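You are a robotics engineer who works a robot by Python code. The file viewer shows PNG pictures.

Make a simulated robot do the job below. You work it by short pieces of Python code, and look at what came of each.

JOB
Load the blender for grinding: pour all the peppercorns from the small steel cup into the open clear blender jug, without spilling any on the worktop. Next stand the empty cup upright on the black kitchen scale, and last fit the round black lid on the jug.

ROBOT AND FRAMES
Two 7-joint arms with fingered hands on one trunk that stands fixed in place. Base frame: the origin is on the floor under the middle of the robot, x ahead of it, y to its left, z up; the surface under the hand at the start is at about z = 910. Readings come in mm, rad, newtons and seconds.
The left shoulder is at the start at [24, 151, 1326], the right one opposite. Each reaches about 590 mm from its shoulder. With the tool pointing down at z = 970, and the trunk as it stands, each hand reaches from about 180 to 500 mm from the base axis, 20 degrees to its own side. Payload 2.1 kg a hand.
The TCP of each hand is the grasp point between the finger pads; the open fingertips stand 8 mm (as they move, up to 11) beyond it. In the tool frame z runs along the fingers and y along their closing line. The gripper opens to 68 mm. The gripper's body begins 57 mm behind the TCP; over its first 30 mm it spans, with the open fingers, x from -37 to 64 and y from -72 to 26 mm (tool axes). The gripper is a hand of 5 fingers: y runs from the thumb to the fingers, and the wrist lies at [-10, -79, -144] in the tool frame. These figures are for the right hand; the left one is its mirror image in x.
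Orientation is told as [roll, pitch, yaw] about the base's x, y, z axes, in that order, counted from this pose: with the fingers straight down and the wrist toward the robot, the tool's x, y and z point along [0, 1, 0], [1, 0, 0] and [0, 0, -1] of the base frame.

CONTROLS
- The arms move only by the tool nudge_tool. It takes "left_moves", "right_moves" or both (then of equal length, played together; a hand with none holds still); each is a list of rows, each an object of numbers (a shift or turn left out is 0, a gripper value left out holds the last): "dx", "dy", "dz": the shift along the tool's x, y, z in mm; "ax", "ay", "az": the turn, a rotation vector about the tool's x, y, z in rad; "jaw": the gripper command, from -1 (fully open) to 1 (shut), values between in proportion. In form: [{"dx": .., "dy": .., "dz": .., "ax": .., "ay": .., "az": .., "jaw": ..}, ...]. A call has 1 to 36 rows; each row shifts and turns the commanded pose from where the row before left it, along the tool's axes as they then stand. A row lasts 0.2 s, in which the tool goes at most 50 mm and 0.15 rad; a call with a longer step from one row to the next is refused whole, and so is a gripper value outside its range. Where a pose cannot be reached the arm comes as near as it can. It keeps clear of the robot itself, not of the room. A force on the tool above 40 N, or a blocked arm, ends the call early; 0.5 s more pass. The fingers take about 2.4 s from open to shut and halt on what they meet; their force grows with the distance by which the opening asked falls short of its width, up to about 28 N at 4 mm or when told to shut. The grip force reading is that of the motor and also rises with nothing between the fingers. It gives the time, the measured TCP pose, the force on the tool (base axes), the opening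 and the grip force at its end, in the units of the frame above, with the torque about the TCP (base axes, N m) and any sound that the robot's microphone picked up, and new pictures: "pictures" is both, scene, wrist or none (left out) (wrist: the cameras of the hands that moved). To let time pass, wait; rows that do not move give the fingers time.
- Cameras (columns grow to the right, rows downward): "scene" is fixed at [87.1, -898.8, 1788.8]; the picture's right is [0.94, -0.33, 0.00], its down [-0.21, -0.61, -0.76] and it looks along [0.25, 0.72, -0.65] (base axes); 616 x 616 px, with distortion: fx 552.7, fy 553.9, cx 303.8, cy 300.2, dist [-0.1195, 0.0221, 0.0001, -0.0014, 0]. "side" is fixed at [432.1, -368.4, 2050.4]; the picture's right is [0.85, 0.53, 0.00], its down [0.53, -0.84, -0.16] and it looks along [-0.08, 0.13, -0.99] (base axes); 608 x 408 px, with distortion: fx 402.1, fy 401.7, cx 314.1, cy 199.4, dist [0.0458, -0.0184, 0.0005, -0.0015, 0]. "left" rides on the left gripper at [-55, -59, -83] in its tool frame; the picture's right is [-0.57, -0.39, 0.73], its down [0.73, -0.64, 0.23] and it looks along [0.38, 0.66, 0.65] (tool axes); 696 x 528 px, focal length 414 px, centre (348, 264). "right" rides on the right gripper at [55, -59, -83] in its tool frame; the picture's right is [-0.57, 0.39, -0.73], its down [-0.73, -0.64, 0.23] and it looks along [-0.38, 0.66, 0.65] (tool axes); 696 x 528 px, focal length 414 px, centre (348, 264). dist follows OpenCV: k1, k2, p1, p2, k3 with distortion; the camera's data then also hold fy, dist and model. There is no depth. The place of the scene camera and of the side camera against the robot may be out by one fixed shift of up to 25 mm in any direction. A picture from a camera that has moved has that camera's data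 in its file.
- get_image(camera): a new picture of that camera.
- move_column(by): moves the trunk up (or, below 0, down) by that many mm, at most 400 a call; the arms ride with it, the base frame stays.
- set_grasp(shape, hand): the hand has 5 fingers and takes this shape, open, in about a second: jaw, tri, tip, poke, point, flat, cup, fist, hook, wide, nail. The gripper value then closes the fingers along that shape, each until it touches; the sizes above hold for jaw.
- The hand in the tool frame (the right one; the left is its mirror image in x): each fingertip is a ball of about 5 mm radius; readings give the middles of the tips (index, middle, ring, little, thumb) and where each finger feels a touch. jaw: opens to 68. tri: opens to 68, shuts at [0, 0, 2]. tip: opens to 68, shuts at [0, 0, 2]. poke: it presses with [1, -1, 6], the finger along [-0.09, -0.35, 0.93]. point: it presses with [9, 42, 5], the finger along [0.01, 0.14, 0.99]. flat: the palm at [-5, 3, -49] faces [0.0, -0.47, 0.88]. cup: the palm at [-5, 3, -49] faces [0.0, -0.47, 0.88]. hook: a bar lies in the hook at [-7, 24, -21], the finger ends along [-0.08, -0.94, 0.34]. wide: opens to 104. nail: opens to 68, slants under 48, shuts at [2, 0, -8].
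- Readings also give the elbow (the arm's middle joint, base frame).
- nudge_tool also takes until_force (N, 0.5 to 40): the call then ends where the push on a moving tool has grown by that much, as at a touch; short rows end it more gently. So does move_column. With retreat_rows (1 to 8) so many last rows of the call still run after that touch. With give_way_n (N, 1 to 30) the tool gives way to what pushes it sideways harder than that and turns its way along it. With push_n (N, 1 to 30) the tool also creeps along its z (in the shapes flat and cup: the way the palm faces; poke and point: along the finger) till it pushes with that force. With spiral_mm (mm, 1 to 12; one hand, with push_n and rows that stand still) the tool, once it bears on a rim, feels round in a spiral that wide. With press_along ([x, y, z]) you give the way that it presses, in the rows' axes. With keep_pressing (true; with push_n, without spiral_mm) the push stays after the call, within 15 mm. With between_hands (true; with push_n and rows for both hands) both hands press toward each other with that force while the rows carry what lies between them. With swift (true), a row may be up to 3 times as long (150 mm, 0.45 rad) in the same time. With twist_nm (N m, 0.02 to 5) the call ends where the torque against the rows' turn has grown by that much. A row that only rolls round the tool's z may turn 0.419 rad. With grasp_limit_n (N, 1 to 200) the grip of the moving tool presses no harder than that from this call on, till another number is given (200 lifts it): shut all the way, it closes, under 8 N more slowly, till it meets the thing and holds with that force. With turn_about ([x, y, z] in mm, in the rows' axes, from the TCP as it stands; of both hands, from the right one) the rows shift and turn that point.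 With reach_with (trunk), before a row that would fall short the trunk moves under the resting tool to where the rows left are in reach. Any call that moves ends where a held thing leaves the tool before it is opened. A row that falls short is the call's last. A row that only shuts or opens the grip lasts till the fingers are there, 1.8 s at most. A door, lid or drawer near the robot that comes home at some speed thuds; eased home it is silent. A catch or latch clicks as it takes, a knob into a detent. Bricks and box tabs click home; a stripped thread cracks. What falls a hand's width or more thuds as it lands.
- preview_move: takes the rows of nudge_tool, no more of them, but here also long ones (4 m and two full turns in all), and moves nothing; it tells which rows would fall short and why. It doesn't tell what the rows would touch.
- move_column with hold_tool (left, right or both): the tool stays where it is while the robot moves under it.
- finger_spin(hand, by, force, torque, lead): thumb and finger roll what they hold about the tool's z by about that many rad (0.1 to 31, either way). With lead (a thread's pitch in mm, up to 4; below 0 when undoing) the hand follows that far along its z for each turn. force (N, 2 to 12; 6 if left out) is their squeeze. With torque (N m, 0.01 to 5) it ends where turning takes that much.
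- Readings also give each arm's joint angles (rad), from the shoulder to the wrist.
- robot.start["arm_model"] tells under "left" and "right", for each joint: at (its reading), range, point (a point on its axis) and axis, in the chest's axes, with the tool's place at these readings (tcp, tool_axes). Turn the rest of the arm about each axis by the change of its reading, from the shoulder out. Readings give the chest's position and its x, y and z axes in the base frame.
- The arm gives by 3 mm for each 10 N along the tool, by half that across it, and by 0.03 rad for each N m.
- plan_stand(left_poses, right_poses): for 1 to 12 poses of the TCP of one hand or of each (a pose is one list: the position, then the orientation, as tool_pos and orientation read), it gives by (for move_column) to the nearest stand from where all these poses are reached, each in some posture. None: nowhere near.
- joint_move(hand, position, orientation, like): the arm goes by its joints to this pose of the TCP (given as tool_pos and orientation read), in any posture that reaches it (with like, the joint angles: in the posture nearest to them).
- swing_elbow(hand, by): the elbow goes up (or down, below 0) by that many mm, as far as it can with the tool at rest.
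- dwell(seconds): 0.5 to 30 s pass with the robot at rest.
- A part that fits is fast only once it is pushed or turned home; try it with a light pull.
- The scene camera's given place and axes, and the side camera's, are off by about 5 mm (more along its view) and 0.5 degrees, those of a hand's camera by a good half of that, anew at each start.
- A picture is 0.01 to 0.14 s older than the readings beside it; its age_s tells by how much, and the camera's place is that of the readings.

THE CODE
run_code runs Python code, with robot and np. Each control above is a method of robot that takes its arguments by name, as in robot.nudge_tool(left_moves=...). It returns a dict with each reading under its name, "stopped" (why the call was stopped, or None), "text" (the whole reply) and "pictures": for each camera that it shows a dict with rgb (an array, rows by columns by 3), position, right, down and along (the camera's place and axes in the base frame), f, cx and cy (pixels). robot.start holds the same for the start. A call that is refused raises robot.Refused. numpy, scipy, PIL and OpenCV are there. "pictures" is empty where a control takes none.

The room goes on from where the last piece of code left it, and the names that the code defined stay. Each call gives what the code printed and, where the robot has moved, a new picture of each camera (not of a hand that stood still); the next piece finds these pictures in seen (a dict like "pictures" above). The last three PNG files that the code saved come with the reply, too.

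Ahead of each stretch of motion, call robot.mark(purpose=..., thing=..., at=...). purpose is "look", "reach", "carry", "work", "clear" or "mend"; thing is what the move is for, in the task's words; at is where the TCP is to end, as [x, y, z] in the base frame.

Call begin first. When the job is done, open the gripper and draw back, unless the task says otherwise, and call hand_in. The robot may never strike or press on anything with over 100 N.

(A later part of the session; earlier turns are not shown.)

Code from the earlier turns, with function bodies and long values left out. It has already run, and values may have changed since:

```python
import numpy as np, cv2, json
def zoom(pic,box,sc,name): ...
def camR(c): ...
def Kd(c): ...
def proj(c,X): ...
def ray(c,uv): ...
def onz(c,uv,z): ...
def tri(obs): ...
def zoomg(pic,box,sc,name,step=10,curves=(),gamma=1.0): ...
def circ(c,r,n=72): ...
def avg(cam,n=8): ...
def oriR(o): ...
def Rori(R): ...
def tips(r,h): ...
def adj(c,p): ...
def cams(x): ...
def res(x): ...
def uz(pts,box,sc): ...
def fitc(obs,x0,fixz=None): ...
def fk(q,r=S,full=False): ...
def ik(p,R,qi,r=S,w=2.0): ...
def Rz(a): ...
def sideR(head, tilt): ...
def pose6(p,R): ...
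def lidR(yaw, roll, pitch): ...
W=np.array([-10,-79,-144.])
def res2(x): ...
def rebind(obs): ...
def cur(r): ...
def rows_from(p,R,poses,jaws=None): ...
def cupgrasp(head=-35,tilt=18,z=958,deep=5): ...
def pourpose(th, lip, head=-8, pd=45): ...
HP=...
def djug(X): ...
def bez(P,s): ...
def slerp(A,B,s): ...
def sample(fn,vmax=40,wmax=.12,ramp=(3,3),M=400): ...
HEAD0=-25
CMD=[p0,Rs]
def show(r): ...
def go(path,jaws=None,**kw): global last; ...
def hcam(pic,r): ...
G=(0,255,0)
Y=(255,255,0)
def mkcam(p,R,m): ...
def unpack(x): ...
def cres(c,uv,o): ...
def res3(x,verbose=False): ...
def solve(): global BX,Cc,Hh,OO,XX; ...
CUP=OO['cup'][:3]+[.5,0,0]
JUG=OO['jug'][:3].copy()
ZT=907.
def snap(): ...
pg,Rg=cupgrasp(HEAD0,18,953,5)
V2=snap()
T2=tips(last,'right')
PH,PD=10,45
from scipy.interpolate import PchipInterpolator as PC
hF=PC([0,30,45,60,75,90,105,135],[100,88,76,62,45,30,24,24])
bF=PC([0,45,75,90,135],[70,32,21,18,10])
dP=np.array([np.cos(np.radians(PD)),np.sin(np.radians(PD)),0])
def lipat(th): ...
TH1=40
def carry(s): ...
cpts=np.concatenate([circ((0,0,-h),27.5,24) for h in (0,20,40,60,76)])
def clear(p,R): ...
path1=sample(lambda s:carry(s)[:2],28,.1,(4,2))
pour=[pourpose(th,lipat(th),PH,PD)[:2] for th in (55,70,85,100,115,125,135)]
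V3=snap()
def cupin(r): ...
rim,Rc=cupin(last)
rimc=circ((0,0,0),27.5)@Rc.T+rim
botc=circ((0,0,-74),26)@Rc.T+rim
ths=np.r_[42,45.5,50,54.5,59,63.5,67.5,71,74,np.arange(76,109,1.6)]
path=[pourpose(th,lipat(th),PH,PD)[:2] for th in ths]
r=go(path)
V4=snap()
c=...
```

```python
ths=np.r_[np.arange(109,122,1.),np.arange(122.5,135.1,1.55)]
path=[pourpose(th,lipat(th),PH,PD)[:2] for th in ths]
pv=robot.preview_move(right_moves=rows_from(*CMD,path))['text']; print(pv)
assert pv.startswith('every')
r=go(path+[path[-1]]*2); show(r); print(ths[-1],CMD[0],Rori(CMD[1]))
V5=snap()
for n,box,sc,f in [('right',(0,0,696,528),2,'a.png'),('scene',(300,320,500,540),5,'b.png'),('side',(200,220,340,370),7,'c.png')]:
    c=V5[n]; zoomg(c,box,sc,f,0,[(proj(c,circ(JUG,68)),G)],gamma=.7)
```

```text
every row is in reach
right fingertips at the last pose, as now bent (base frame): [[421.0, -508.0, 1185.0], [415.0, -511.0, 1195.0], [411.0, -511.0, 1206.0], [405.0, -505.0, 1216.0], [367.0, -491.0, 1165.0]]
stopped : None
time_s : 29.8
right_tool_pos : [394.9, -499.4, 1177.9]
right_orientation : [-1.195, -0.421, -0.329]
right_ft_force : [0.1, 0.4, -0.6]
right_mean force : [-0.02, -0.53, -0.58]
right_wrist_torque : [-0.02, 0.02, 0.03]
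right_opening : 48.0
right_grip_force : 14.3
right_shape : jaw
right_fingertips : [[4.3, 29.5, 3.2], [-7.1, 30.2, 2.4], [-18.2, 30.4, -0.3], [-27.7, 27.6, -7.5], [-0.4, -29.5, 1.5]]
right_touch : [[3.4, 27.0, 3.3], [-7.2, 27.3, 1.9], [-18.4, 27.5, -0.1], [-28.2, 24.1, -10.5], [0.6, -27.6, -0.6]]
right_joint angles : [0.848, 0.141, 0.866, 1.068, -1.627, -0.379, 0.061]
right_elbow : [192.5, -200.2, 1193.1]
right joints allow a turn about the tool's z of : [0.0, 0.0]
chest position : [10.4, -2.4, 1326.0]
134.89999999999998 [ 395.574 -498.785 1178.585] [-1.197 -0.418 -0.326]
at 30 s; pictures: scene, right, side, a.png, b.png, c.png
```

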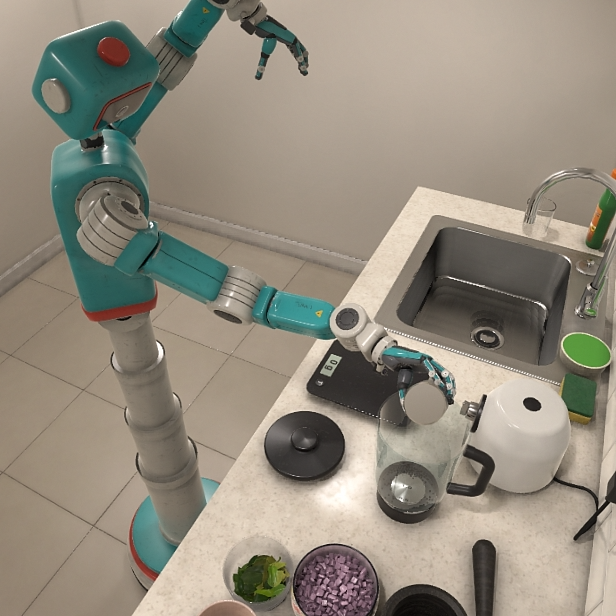

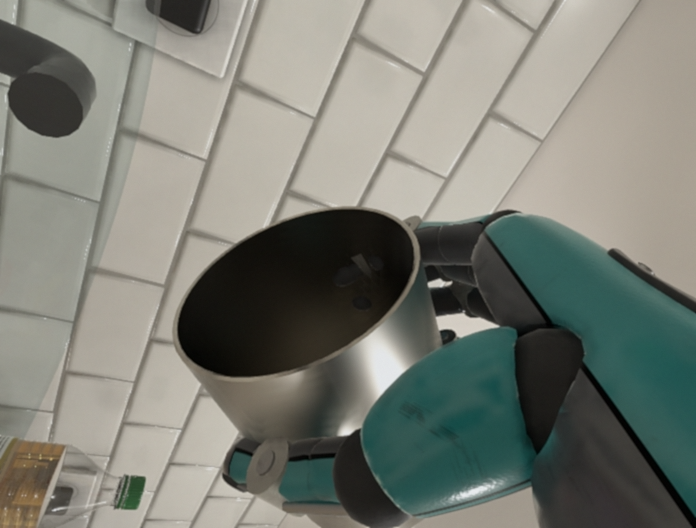

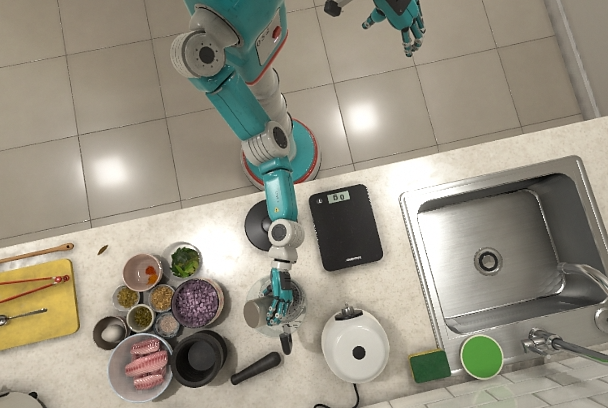

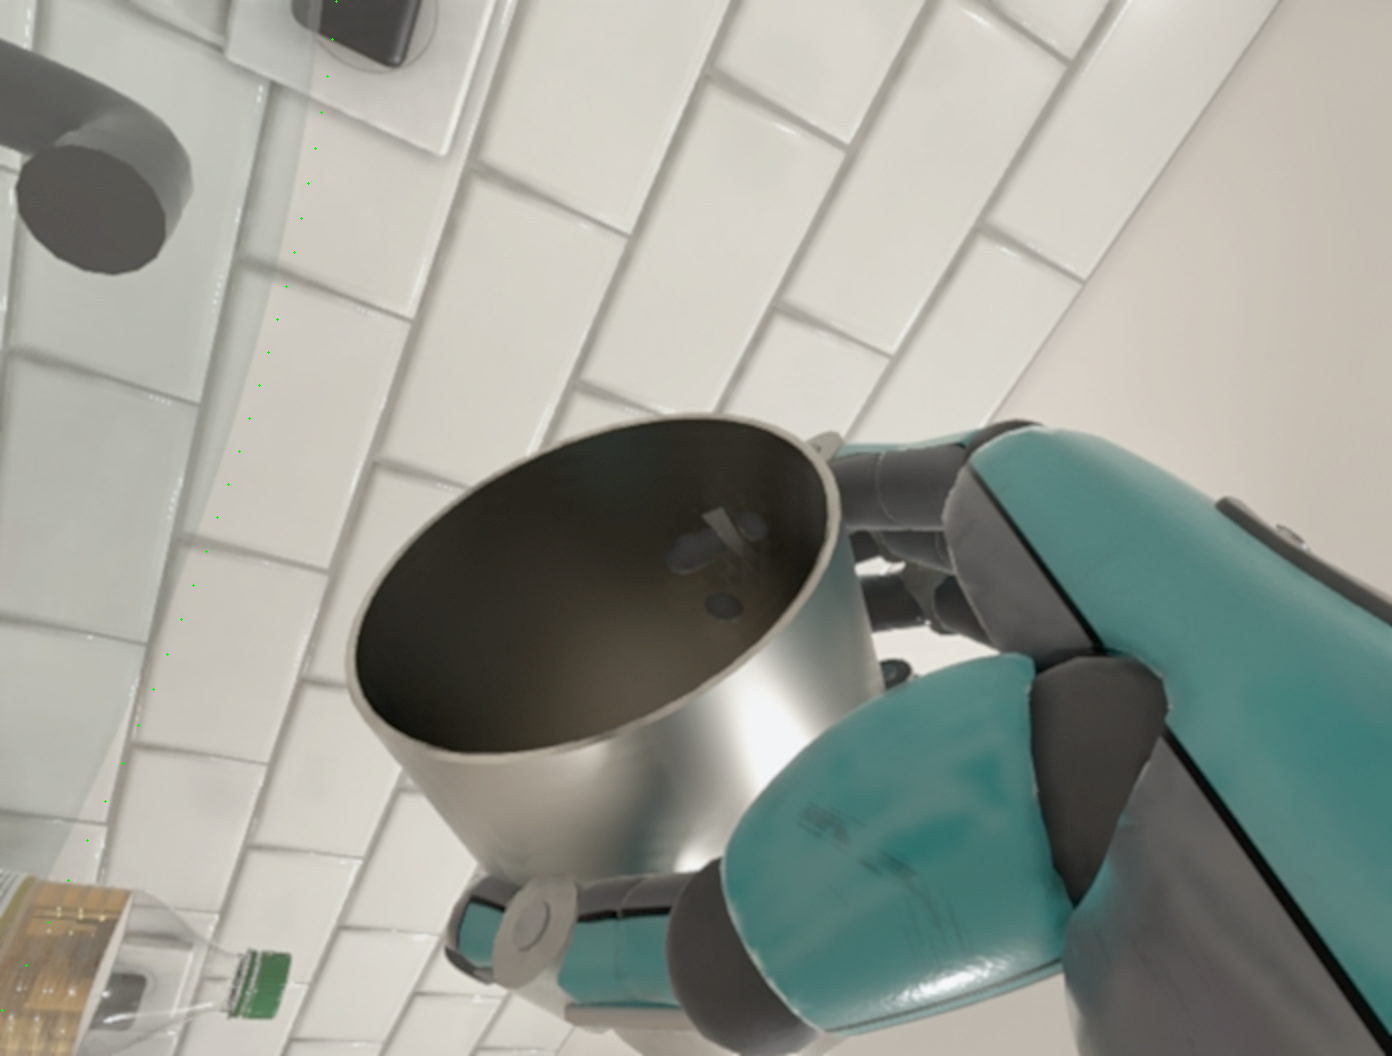

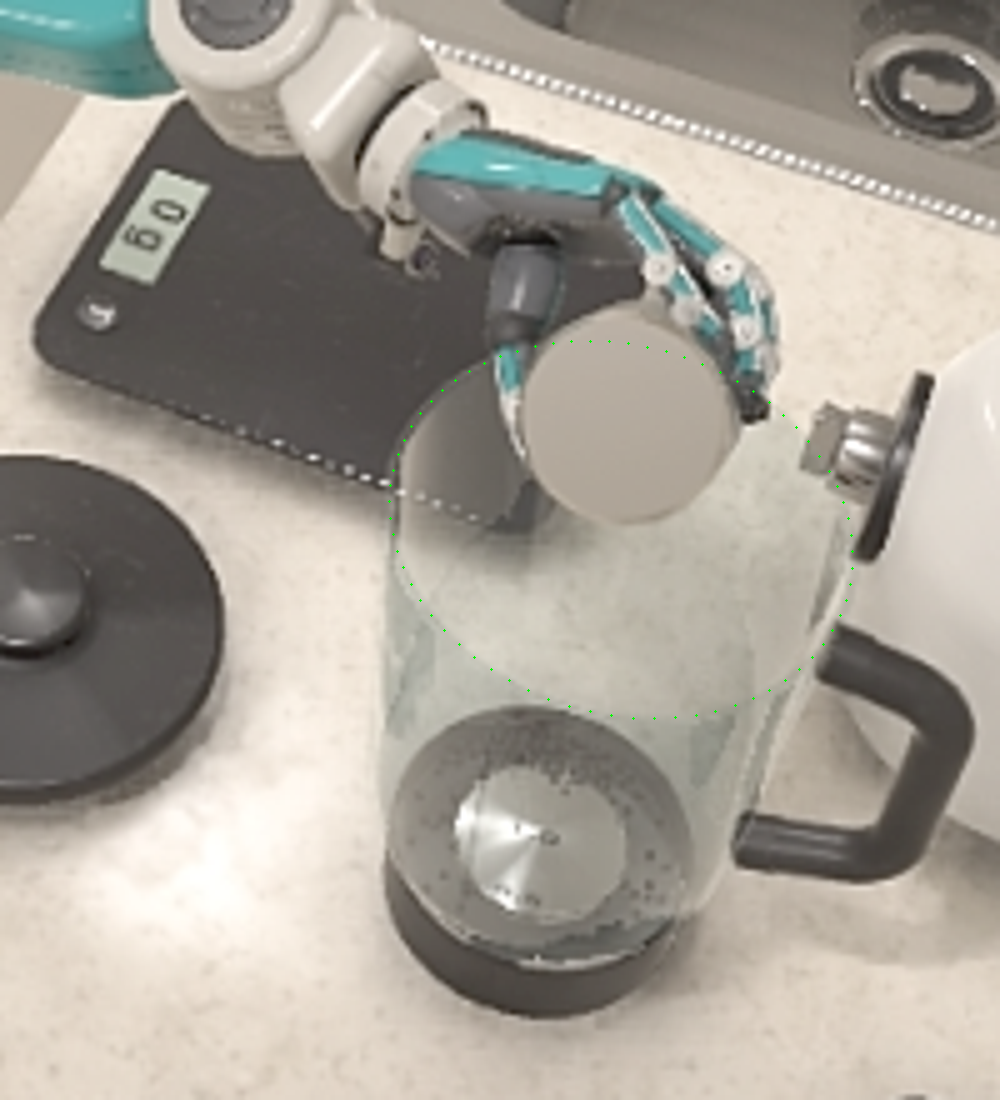

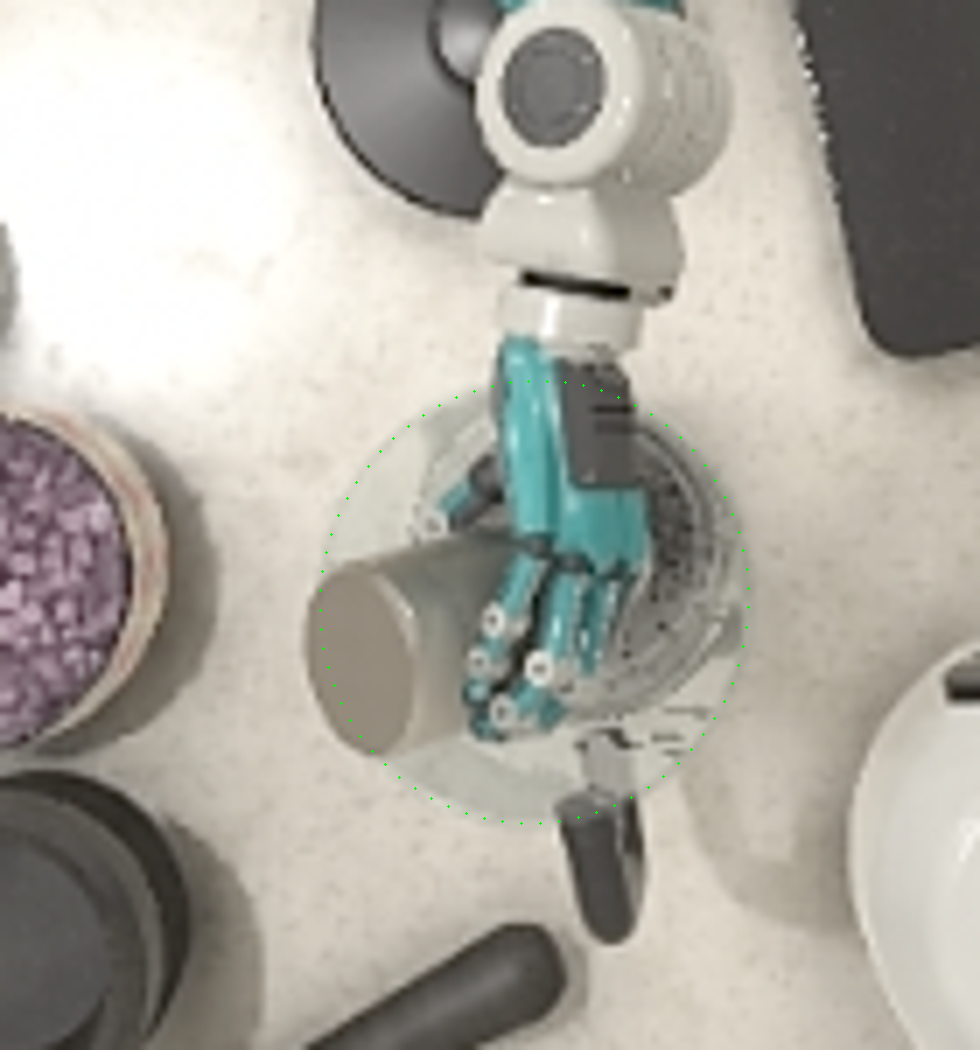

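```python
SC=onz(Cc['side'],uz([(690,125),(975,62),(1075,445),(780,512)],(170,170),5),928); print(SC,SC.mean(0))
SCc=SC.mean(0); HS=22
Rsc=Rz(HS-HEAD0)@Rg
psc=np.r_[SCc[:2]+[-2,0],928.5+74]+Rz(HS-HEAD0)@(pg-CUP); print(psc)
pa=CMD[0].copy(); th0=ths[-1]
def back(s):
    u=np.clip(s/.68,0,1); th=th0*(1-np.sin(u*np.pi/2)*.35-.65*u); head=PH+(HS-PH)*s**2
    R=pourpose(th,JUG,head,PD)[1]
    t=s**1.9
    return bez([pa,pa+[-12,12,45],[425,-290,1235],psc+[0,0,130],psc+[0,0,10]],t),R
path=sample(back,34,.135,(2,3))
for p,R in path: print(p.round(),round(np.degrees(np.arccos(np.clip((R@Rg.T)[2,2],-1,1)))),clear(p,R))
pv=robot.preview_move(right_moves=rows_from(*CMD,path+[(psc-[0,0,6],Rsc)]))['text']; print(len(path),pv)
if pv.startswith('every') and min(clear(p,R)[0][1] for p,R in path)>=12:
    robot.mark(purpose='carry',thing='empty cup onto the black kitchen scale',at=[float(v) for v in psc])
    r=go(path); show(r)
    V6=snap()
    rim,Rc=cupin(last); rimc=circ((0,0,0),27.5)@Rc.T+rim; botc=circ((0,0,-74),26)@Rc.T+rim
    for n,box,sc,f in [('right',(0,0,696,528),2,'a.png'),('scene',(290,290,500,540),5,'b.png'),('side',(235,180,395,350),7,'c.png')]:
        c=V6[n]; zoomg(c,box,sc,f,0,[(proj(c,circ(JUG,68)),G)]+([(proj(c,rimc),Y)] if n=='right' else []),gamma=.7)
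```

```text
[[ 308.925 -213.676  928.   ]
 [ 425.302  -96.871  928.   ]
 [ 582.597 -250.358  928.   ]
 [ 465.5   -367.631  928.   ]] [ 445.581 -232.134  928.   ]
[ 448.217 -230.261  974.467]
[ 396. -499. 1179.] 132 [('cam', 14), ('camb', 25)]
[ 396. -499. 1179.] 127 [('cam', 20), ('camb', 30)]
[ 395. -499. 1180.] 120 [('cam', 29), ('camb', 38)]
[ 395. -498. 1181.] 112 [('cam', 39), ('camb', 47)]
[ 395. -497. 1182.] 105 [('cam', 49), ('thumb', 50)]
[ 394. -496. 1184.] 98 [('cup', 49), ('thumb', 51)]
[ 394. -495. 1186.] 90 [('cup', 45), ('thumb', 53)]
[ 394. -492. 1188.] 83 [('cup', 43), ('thumb', 55)]
[ 394. -489. 1191.] 75 [('cup', 42), ('thumb', 56)]
[ 394. -485. 1194.] 68 [('cup', 43), ('thumb', 58)]
[ 394. -479. 1197.] 60 [('cup', 45), ('thumb', 59)]
[ 395. -472. 1199.] 53 [('cup', 46), ('thumb', 61)]
[ 396. -462. 1202.] 45 [('cup', 45), ('thumb', 62)]
[ 397. -450. 1204.] 38 [('cup', 41), ('thumb', 65)]
[ 399. -436. 1205.] 30 [('cup', 36), ('thumb', 70)]
[ 402. -418. 1205.] 23 [('cup', 34), ('thumb', 77)]
[ 406. -397. 1203.] 15 [('cup', 36), ('little', 65)]
[ 412. -372. 1197.] 8 [('cup', 37), ('little', 53)]
[ 418. -344. 1185.] 1 [('cup', 51), ('little', 53)]
[ 424. -316. 1169.] 0 [('little', 67), ('cup', 75)]
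[ 430. -291. 1148.] 0 [('little', 88), ('kn', 97)]
[ 436. -270. 1124.] 0 [('kn', 108), ('little', 109)]
[ 441. -254. 1096.] 0 [('kn', 121), ('little', 126)]
[ 444. -242. 1065.] 0 [('kn', 133), ('little', 138)]
[ 447. -234. 1034.] 0 [('kn', 140), ('little', 146)]
[ 448. -231. 1009.] 0 [('kn', 143), ('little', 149)]
[ 448. -230.  993.] 0 [('kn', 144), ('little', 150)]
[ 448. -230.  984.] 0 [('kn', 144), ('little', 150)]
28 every row is in reach
right fingertips at the last pose, as now bent (base frame): [[462.0, -255.0, 971.0], [459.0, -257.0, 961.0], [453.0, -259.0, 951.0], [442.0, -261.0, 944.0], [438.0, -201.0, 968.0]]
stopped : None
time_s : 38.1
right_tool_pos : [446.8, -229.7, 984.4]
right_orientation : [1.262, 0.002, -1.189]
right_ft_force : [0.8, 0.0, 0.2]
right_wrist_torque : [0.02, -0.03, -0.02]
right_opening : 49.3
right_grip_force : 13.8
right_shape : jaw
right_fingertips : [[4.3, 29.5, 3.2], [-7.8, 29.8, 2.9], [-18.2, 30.4, -0.3], [-27.7, 27.6, -7.5], [1.1, -29.8, 2.5]]
right_touch : [[4.4, 26.9, 3.2], [-8.0, 26.9, 3.9], [-17.2, 27.4, -0.4], [-28.0, 23.9, -9.8], [0.5, -27.4, -1.0]]
right_joint angles : [0.358, -0.026, 0.431, 0.834, -0.375, 0.19, 1.567]
right_elbow : [121.3, -157.0, 1128.3]
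right joints allow a turn about the tool's z of : [2.094, -0.349]
chest position : [8.5, -1.5, 1326.6]
at 38 s; pictures: scene, right, side, a.png, b.png, c.png
```

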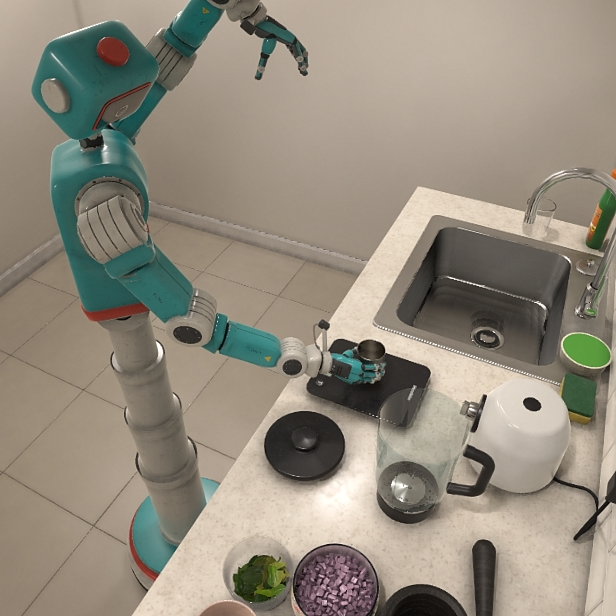

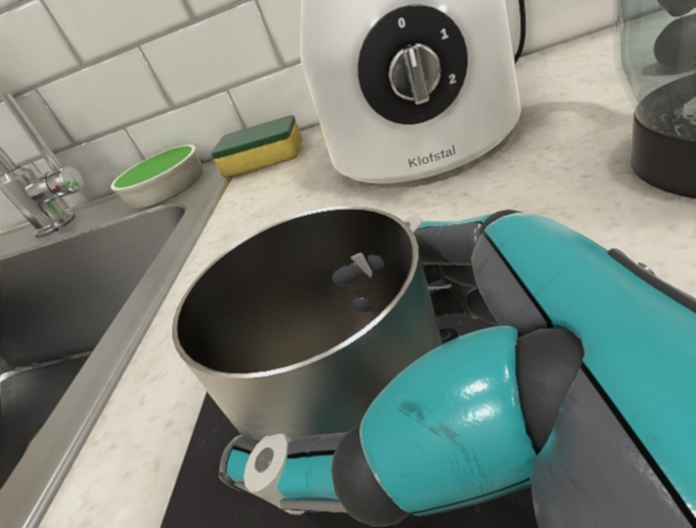

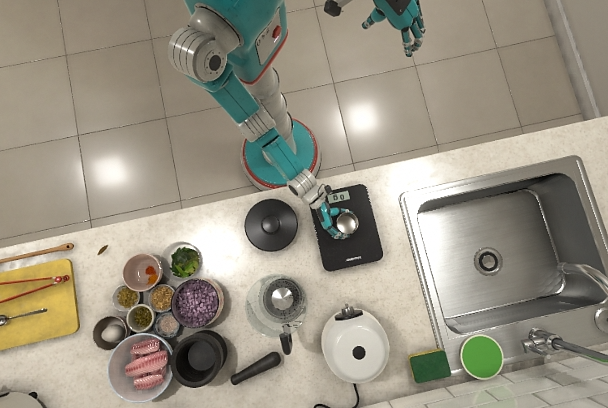

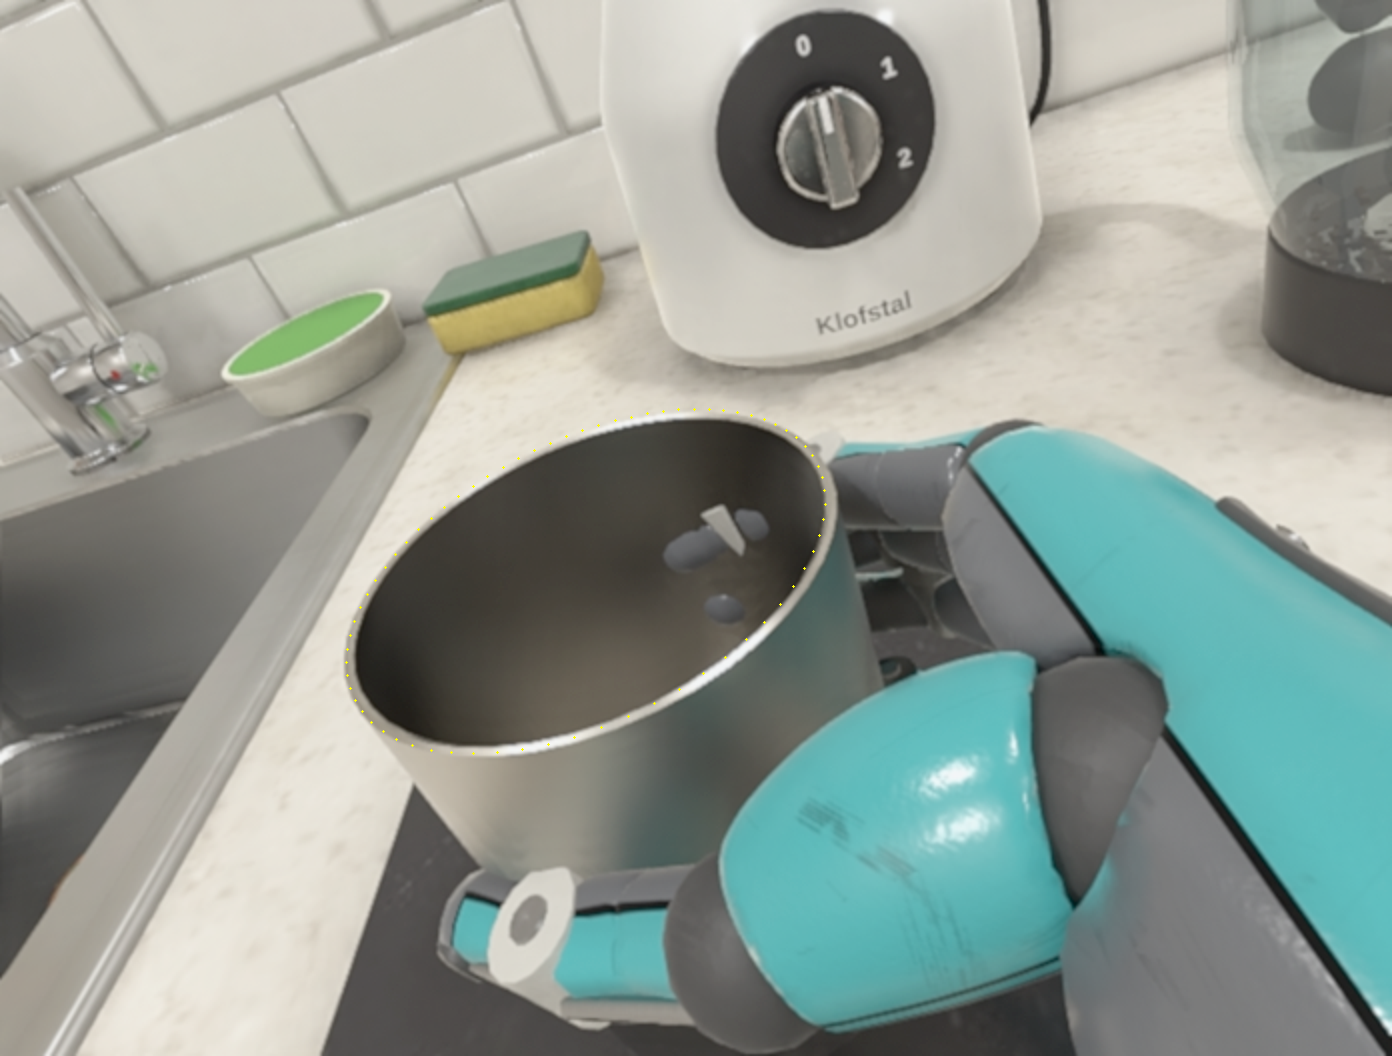

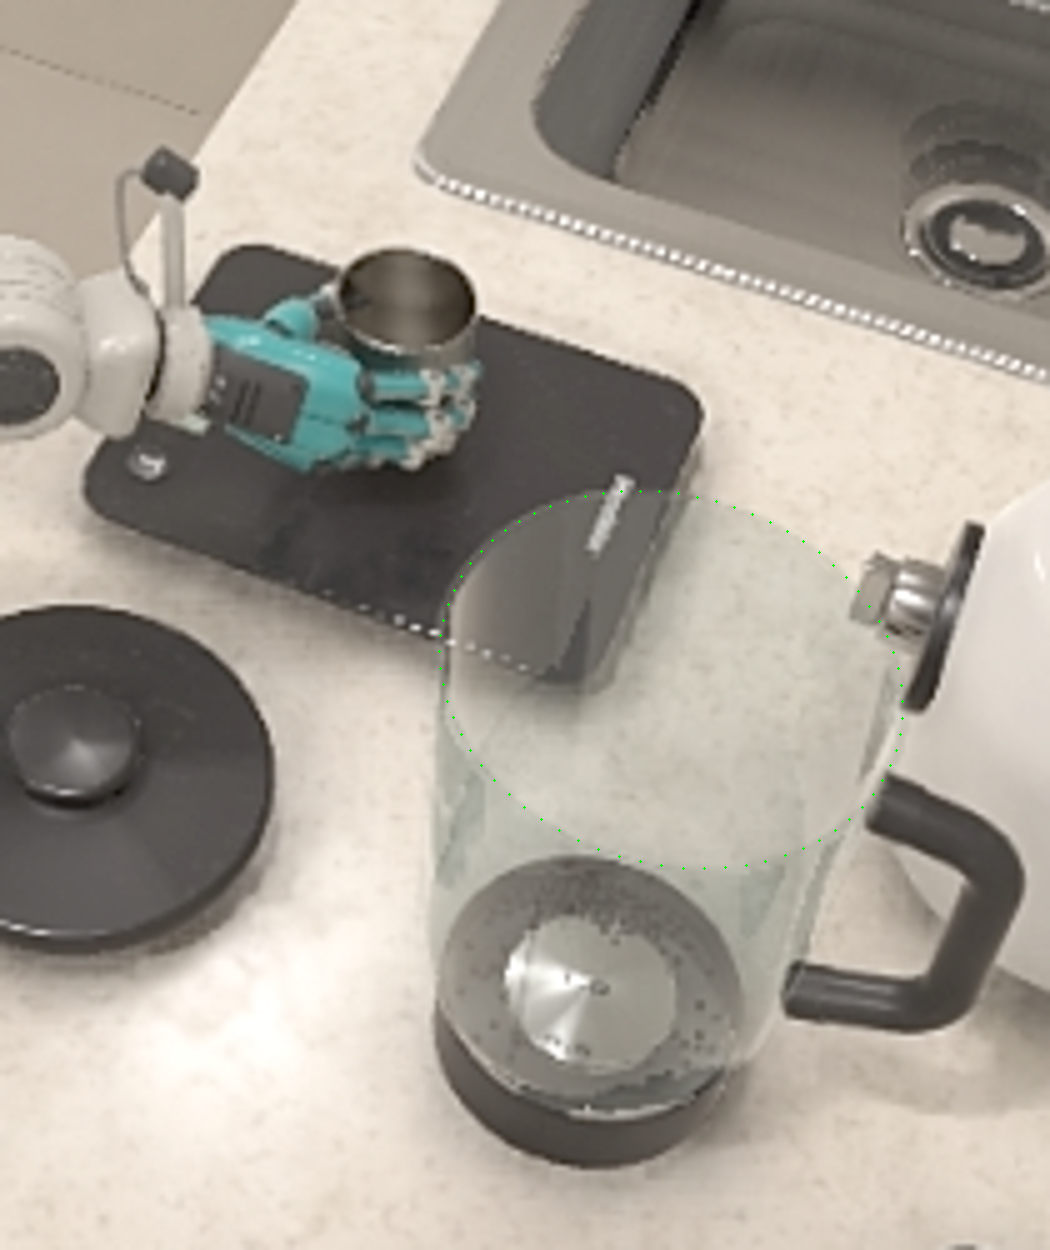

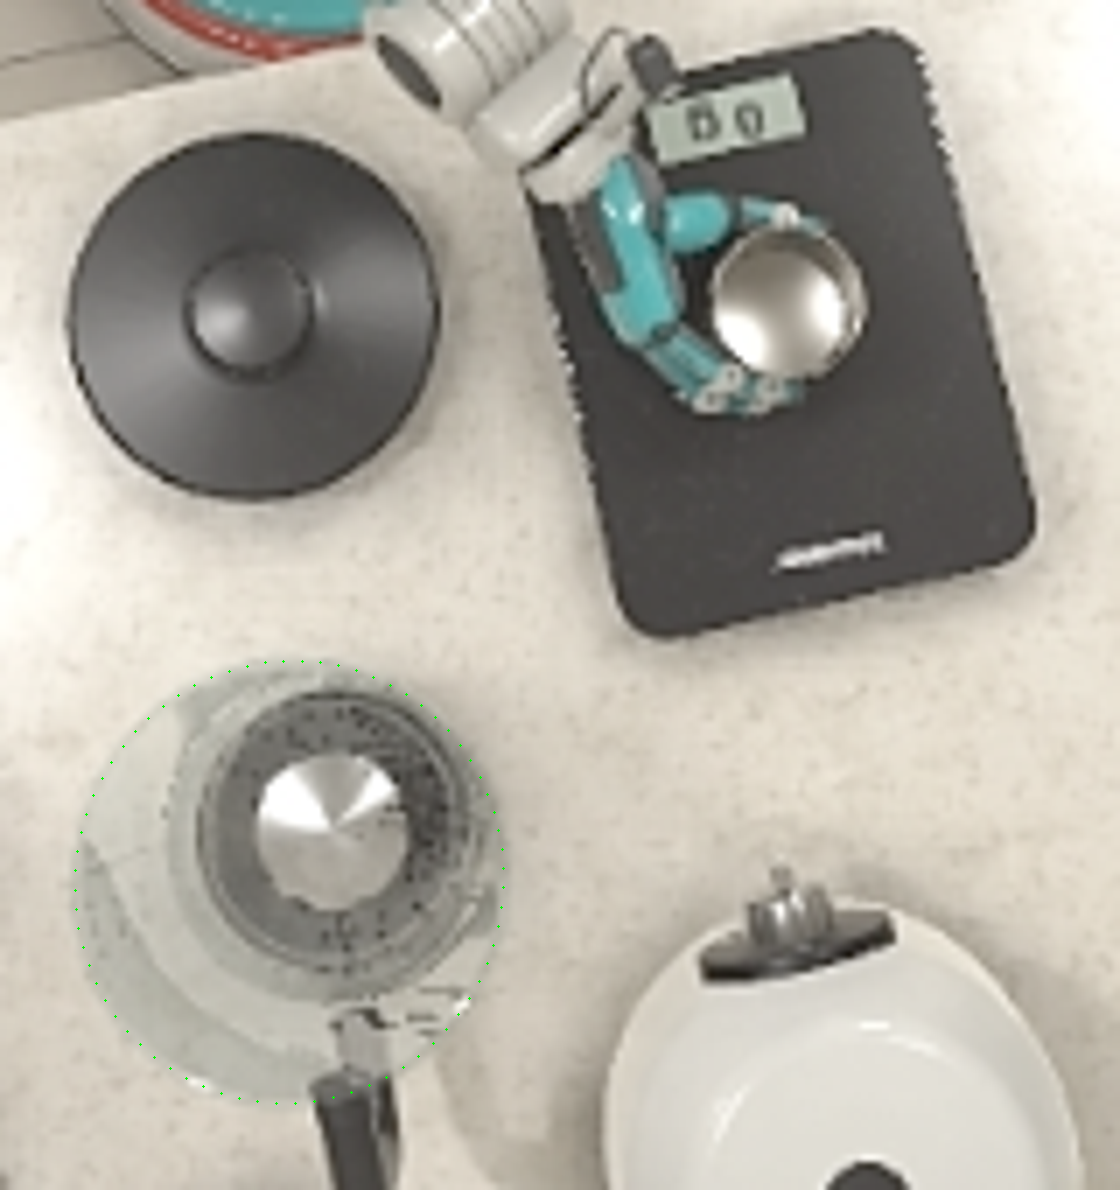

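```python
pa=CMD[0].copy()
path=[(pa-[0,0,d],Rsc) for d in (3,6,8,9.5,11,12.5,14,15.5,17)]
r=go(path,until_force=3); show(r)
```

```text
stopped : stopped in row 9 (right hand): the force on the tool changed by as much as was asked; the commanded pose now lies on the row's line, as far along as the tool got
time_s : 40.5
right_tool_pos : [448.0, -230.7, 970.4]
right_orientation : [1.262, 0.002, -1.189]
right_ft_force : [1.2, 0.3, -0.1]
right_wrist_torque : [-0.05, 0.0, 0.0]
right_opening : 48.8
right_grip_force : 14.0
right_shape : jaw
right_fingertips : [[4.3, 29.5, 3.2], [-7.5, 28.8, 3.3], [-18.2, 30.4, -0.3], [-27.7, 27.6, -7.5], [0.2, -29.6, 2.1]]
right_touch : [[3.9, 26.0, 2.9], [-7.5, 27.3, 2.4], [-17.7, 27.5, 0.5], [-27.8, 23.6, -11.0], [0.4, -28.2, -2.3]]
right_joint angles : [0.443, -0.003, 0.503, 0.616, -0.372, 0.326, 1.497]
right_elbow : [136.3, -161.5, 1136.9]
right joints allow a turn about the tool's z of : [1.92, 0.0]
chest position : [8.4, -1.4, 1326.6]
at 40 s; pictures: scene, right, side
```

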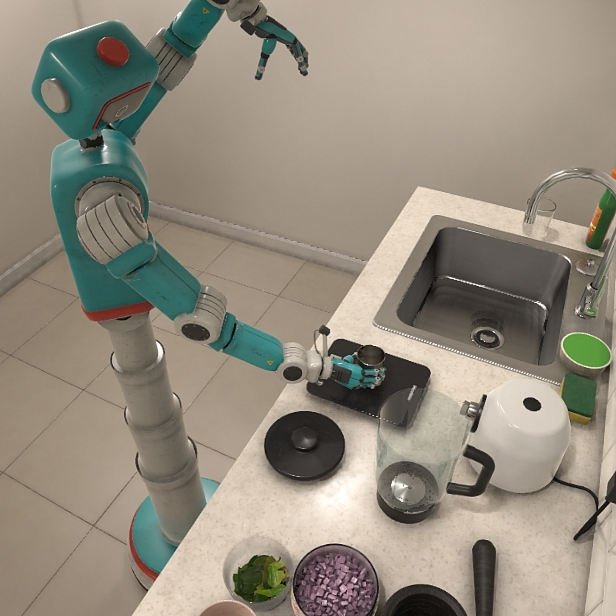

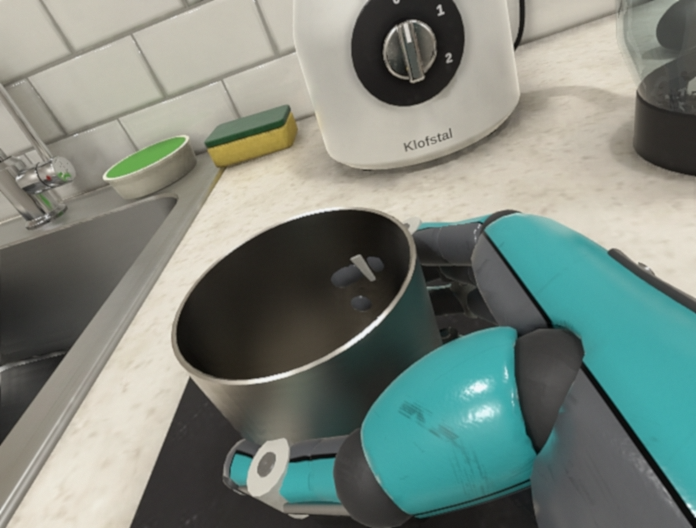

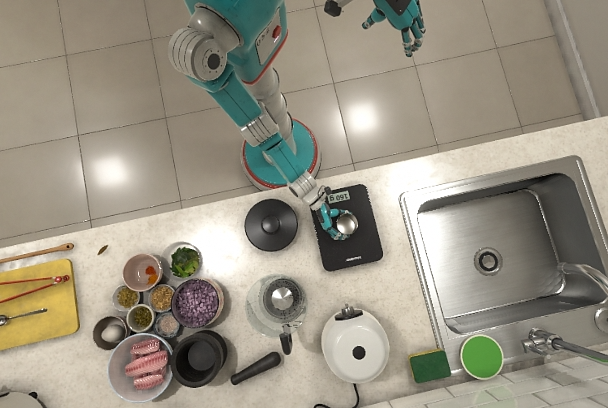

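```python
pa,Ra=CMD[0].copy(),CMD[1].copy()
hs=np.array([np.cos(np.radians(HS)),np.sin(np.radians(HS)),0])
ROLL,PITCH=16,3
w=lidR(0,ROLL,PITCH)@W; YAW=-41.7-np.degrees(np.arctan2(-w[1],-w[0])); Rl=lidR(YAW,ROLL,PITCH); print(YAW)
KN=OO['knob'][:3].copy()
pl_pre=KN+[0,0,42]
pcl=pa-52*hs+[0,0,26]
pathA=sample(lambda s:(bez([pa,pa-25*hs+[0,0,7],pcl],s),Ra),17,.1,(2,0))
pathB=sample(lambda s:(bez([pcl,pcl-50*hs+[0,0,35],pl_pre+[5,5,45],pl_pre],s),slerp(Ra,Rl,s)),28,.125,(1,2))
pv=robot.preview_move(right_moves=rows_from(*CMD,pathA+pathB+[(KN-[0,0,8],Rl),(KN+[10,-10,220],Rl),(JUG+[0,0,55],Rl),(JUG+[0,0,10],Rl),(JUG+[6,-5,10],Rl)]))['text']; print(len(pathA),len(pathB),pv)
assert pv.startswith('every')
robot.mark(purpose='clear',thing='empty cup on the kitchen scale',at=[float(v) for v in pcl])
r=go([(pa,Ra)],[-1]); show(r)
assert r['right_opening']>65
r=go(pathA); print(r['stopped'],r['right_ft_force'])
assert not r['stopped']
robot.mark(purpose='reach',thing='round black lid',at=[float(v) for v in KN-[0,0,5]])
r=go(pathB); show(r)
V7=snap(); T7=tips(last,'right')
for n,box,sc,f in [('right',(0,0,696,528),2,'a.png'),('scene',(240,300,460,520),5,'b.png'),('side',(215,160,395,350),6,'c.png')]:
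    c=V7[n]; zoomg(c,box,sc,f,20,[(proj(c,circ(KN,24.4)),G),(proj(c,circ(OO['lid'][:3],73.3)),G),(proj(c,T7),Y)],gamma=.65)
```

```text
-71.52827285114924
5 10 every row is in reach
right fingertips at the last pose, as now bent (base frame): [[422.0, -516.0, 1130.0], [412.0, -520.0, 1127.0], [402.0, -525.0, 1127.0], [390.0, -526.0, 1132.0], [400.0, -462.0, 1126.0]]
stopped : None
time_s : 41.8
right_tool_pos : [447.8, -230.6, 970.1]
right_orientation : [1.262, 0.002, -1.189]
right_ft_force : [0.2, -1.0, -0.1]
right_mean force : [0.12, 0.1, 0.32]
right_wrist_torque : [0.0, 0.0, 0.05]
right_opening : 62.5
right_grip_force : 0.1
right_shape : jaw
right_fingertips : [[3.4, 38.2, 2.8], [-6.5, 39.4, 3.1], [-17.2, 38.9, -0.5], [-28.8, 37.0, -11.8], [0.0, -40.2, 1.2]]
right_joint angles : [0.443, -0.003, 0.501, 0.614, -0.372, 0.326, 1.497]
right_elbow : [136.3, -161.5, 1136.9]
right joints allow a turn about the tool's z of : [1.92, 0.0]
chest position : [8.5, -1.5, 1326.6]
Traceback (most recent call last):
  File "code21", line 15, in <module>
    assert r['right_opening']>65
           ^^^^^^^^^^^^^^^^^^^^^
AssertionError
at 42 s; pictures: scene, right, side
```

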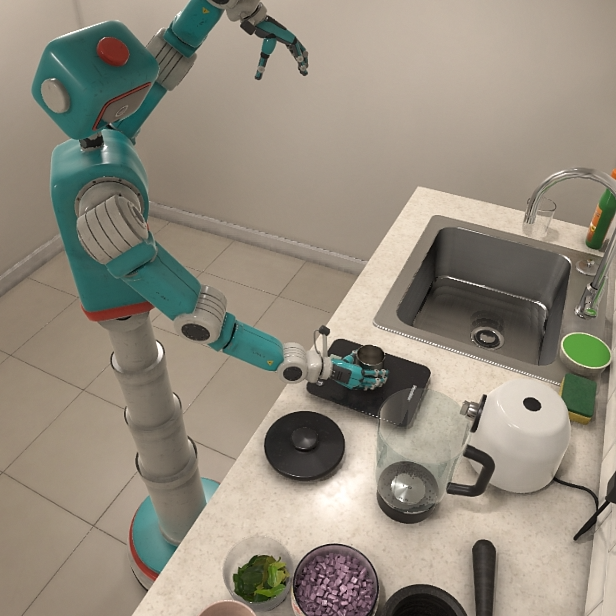

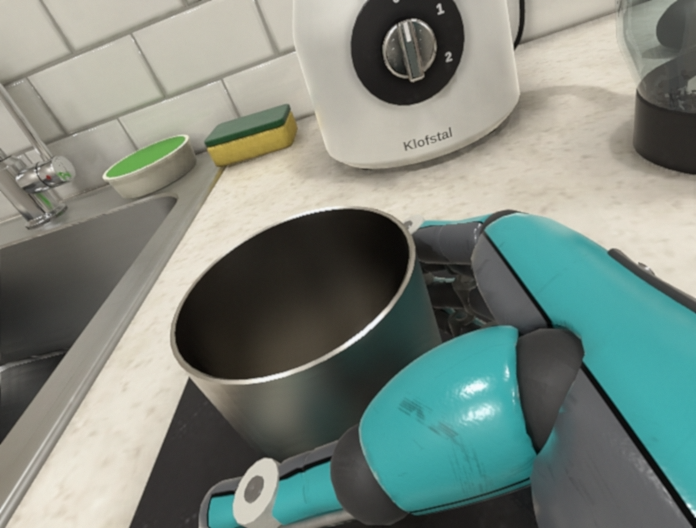

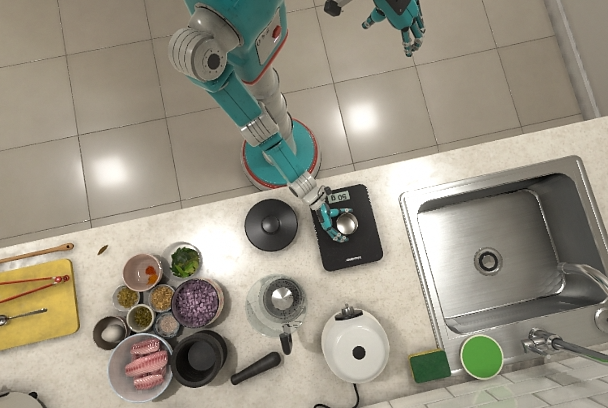

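```python
r=go(pathA); print(r['stopped'],r['right_ft_force'])
assert not r['stopped']
robot.mark(purpose='reach',thing='round black lid',at=[float(v) for v in KN-[0,0,5]])
r=go(pathB); show(r)
V7=snap(); T7=tips(last,'right')
for n,box,sc,f in [('right',(0,0,696,528),2,'a.png'),('scene',(240,300,460,520),5,'b.png'),('side',(215,160,395,350),6,'c.png')]:
    c=V7[n]; zoomg(c,box,sc,f,20,[(proj(c,circ(KN,24.4)),G),(proj(c,circ(OO['lid'][:3],73.3)),G),(proj(c,T7),Y)],gamma=.65)
```

```text
None [0.5, 0.5, -0.3]
stopped : None
time_s : 46.1
right_tool_pos : [268.2, -338.4, 990.9]
right_orientation : [0.273, -0.054, -1.252]
right_ft_force : [-0.1, -0.6, 0.3]
right_wrist_torque : [0.01, -0.04, -0.01]
right_opening : 61.1
right_grip_force : 0.1
right_shape : jaw
right_fingertips : [[3.4, 38.2, 2.8], [-6.5, 39.4, 3.1], [-17.2, 38.9, -0.5], [-28.8, 37.0, -11.8], [0.1, -39.7, 0.2]]
right_joint angles : [-0.305, 0.548, 0.129, 1.887, -0.096, -1.194, 1.517]
right_elbow : [-14.3, -268.3, 1144.0]
right joints allow a turn about the tool's z of : [3.316, -6.109]
chest position : [8.9, -2.2, 1325.5]
at 49 s; pictures: scene, right, side, a.png, b.png, c.png
```

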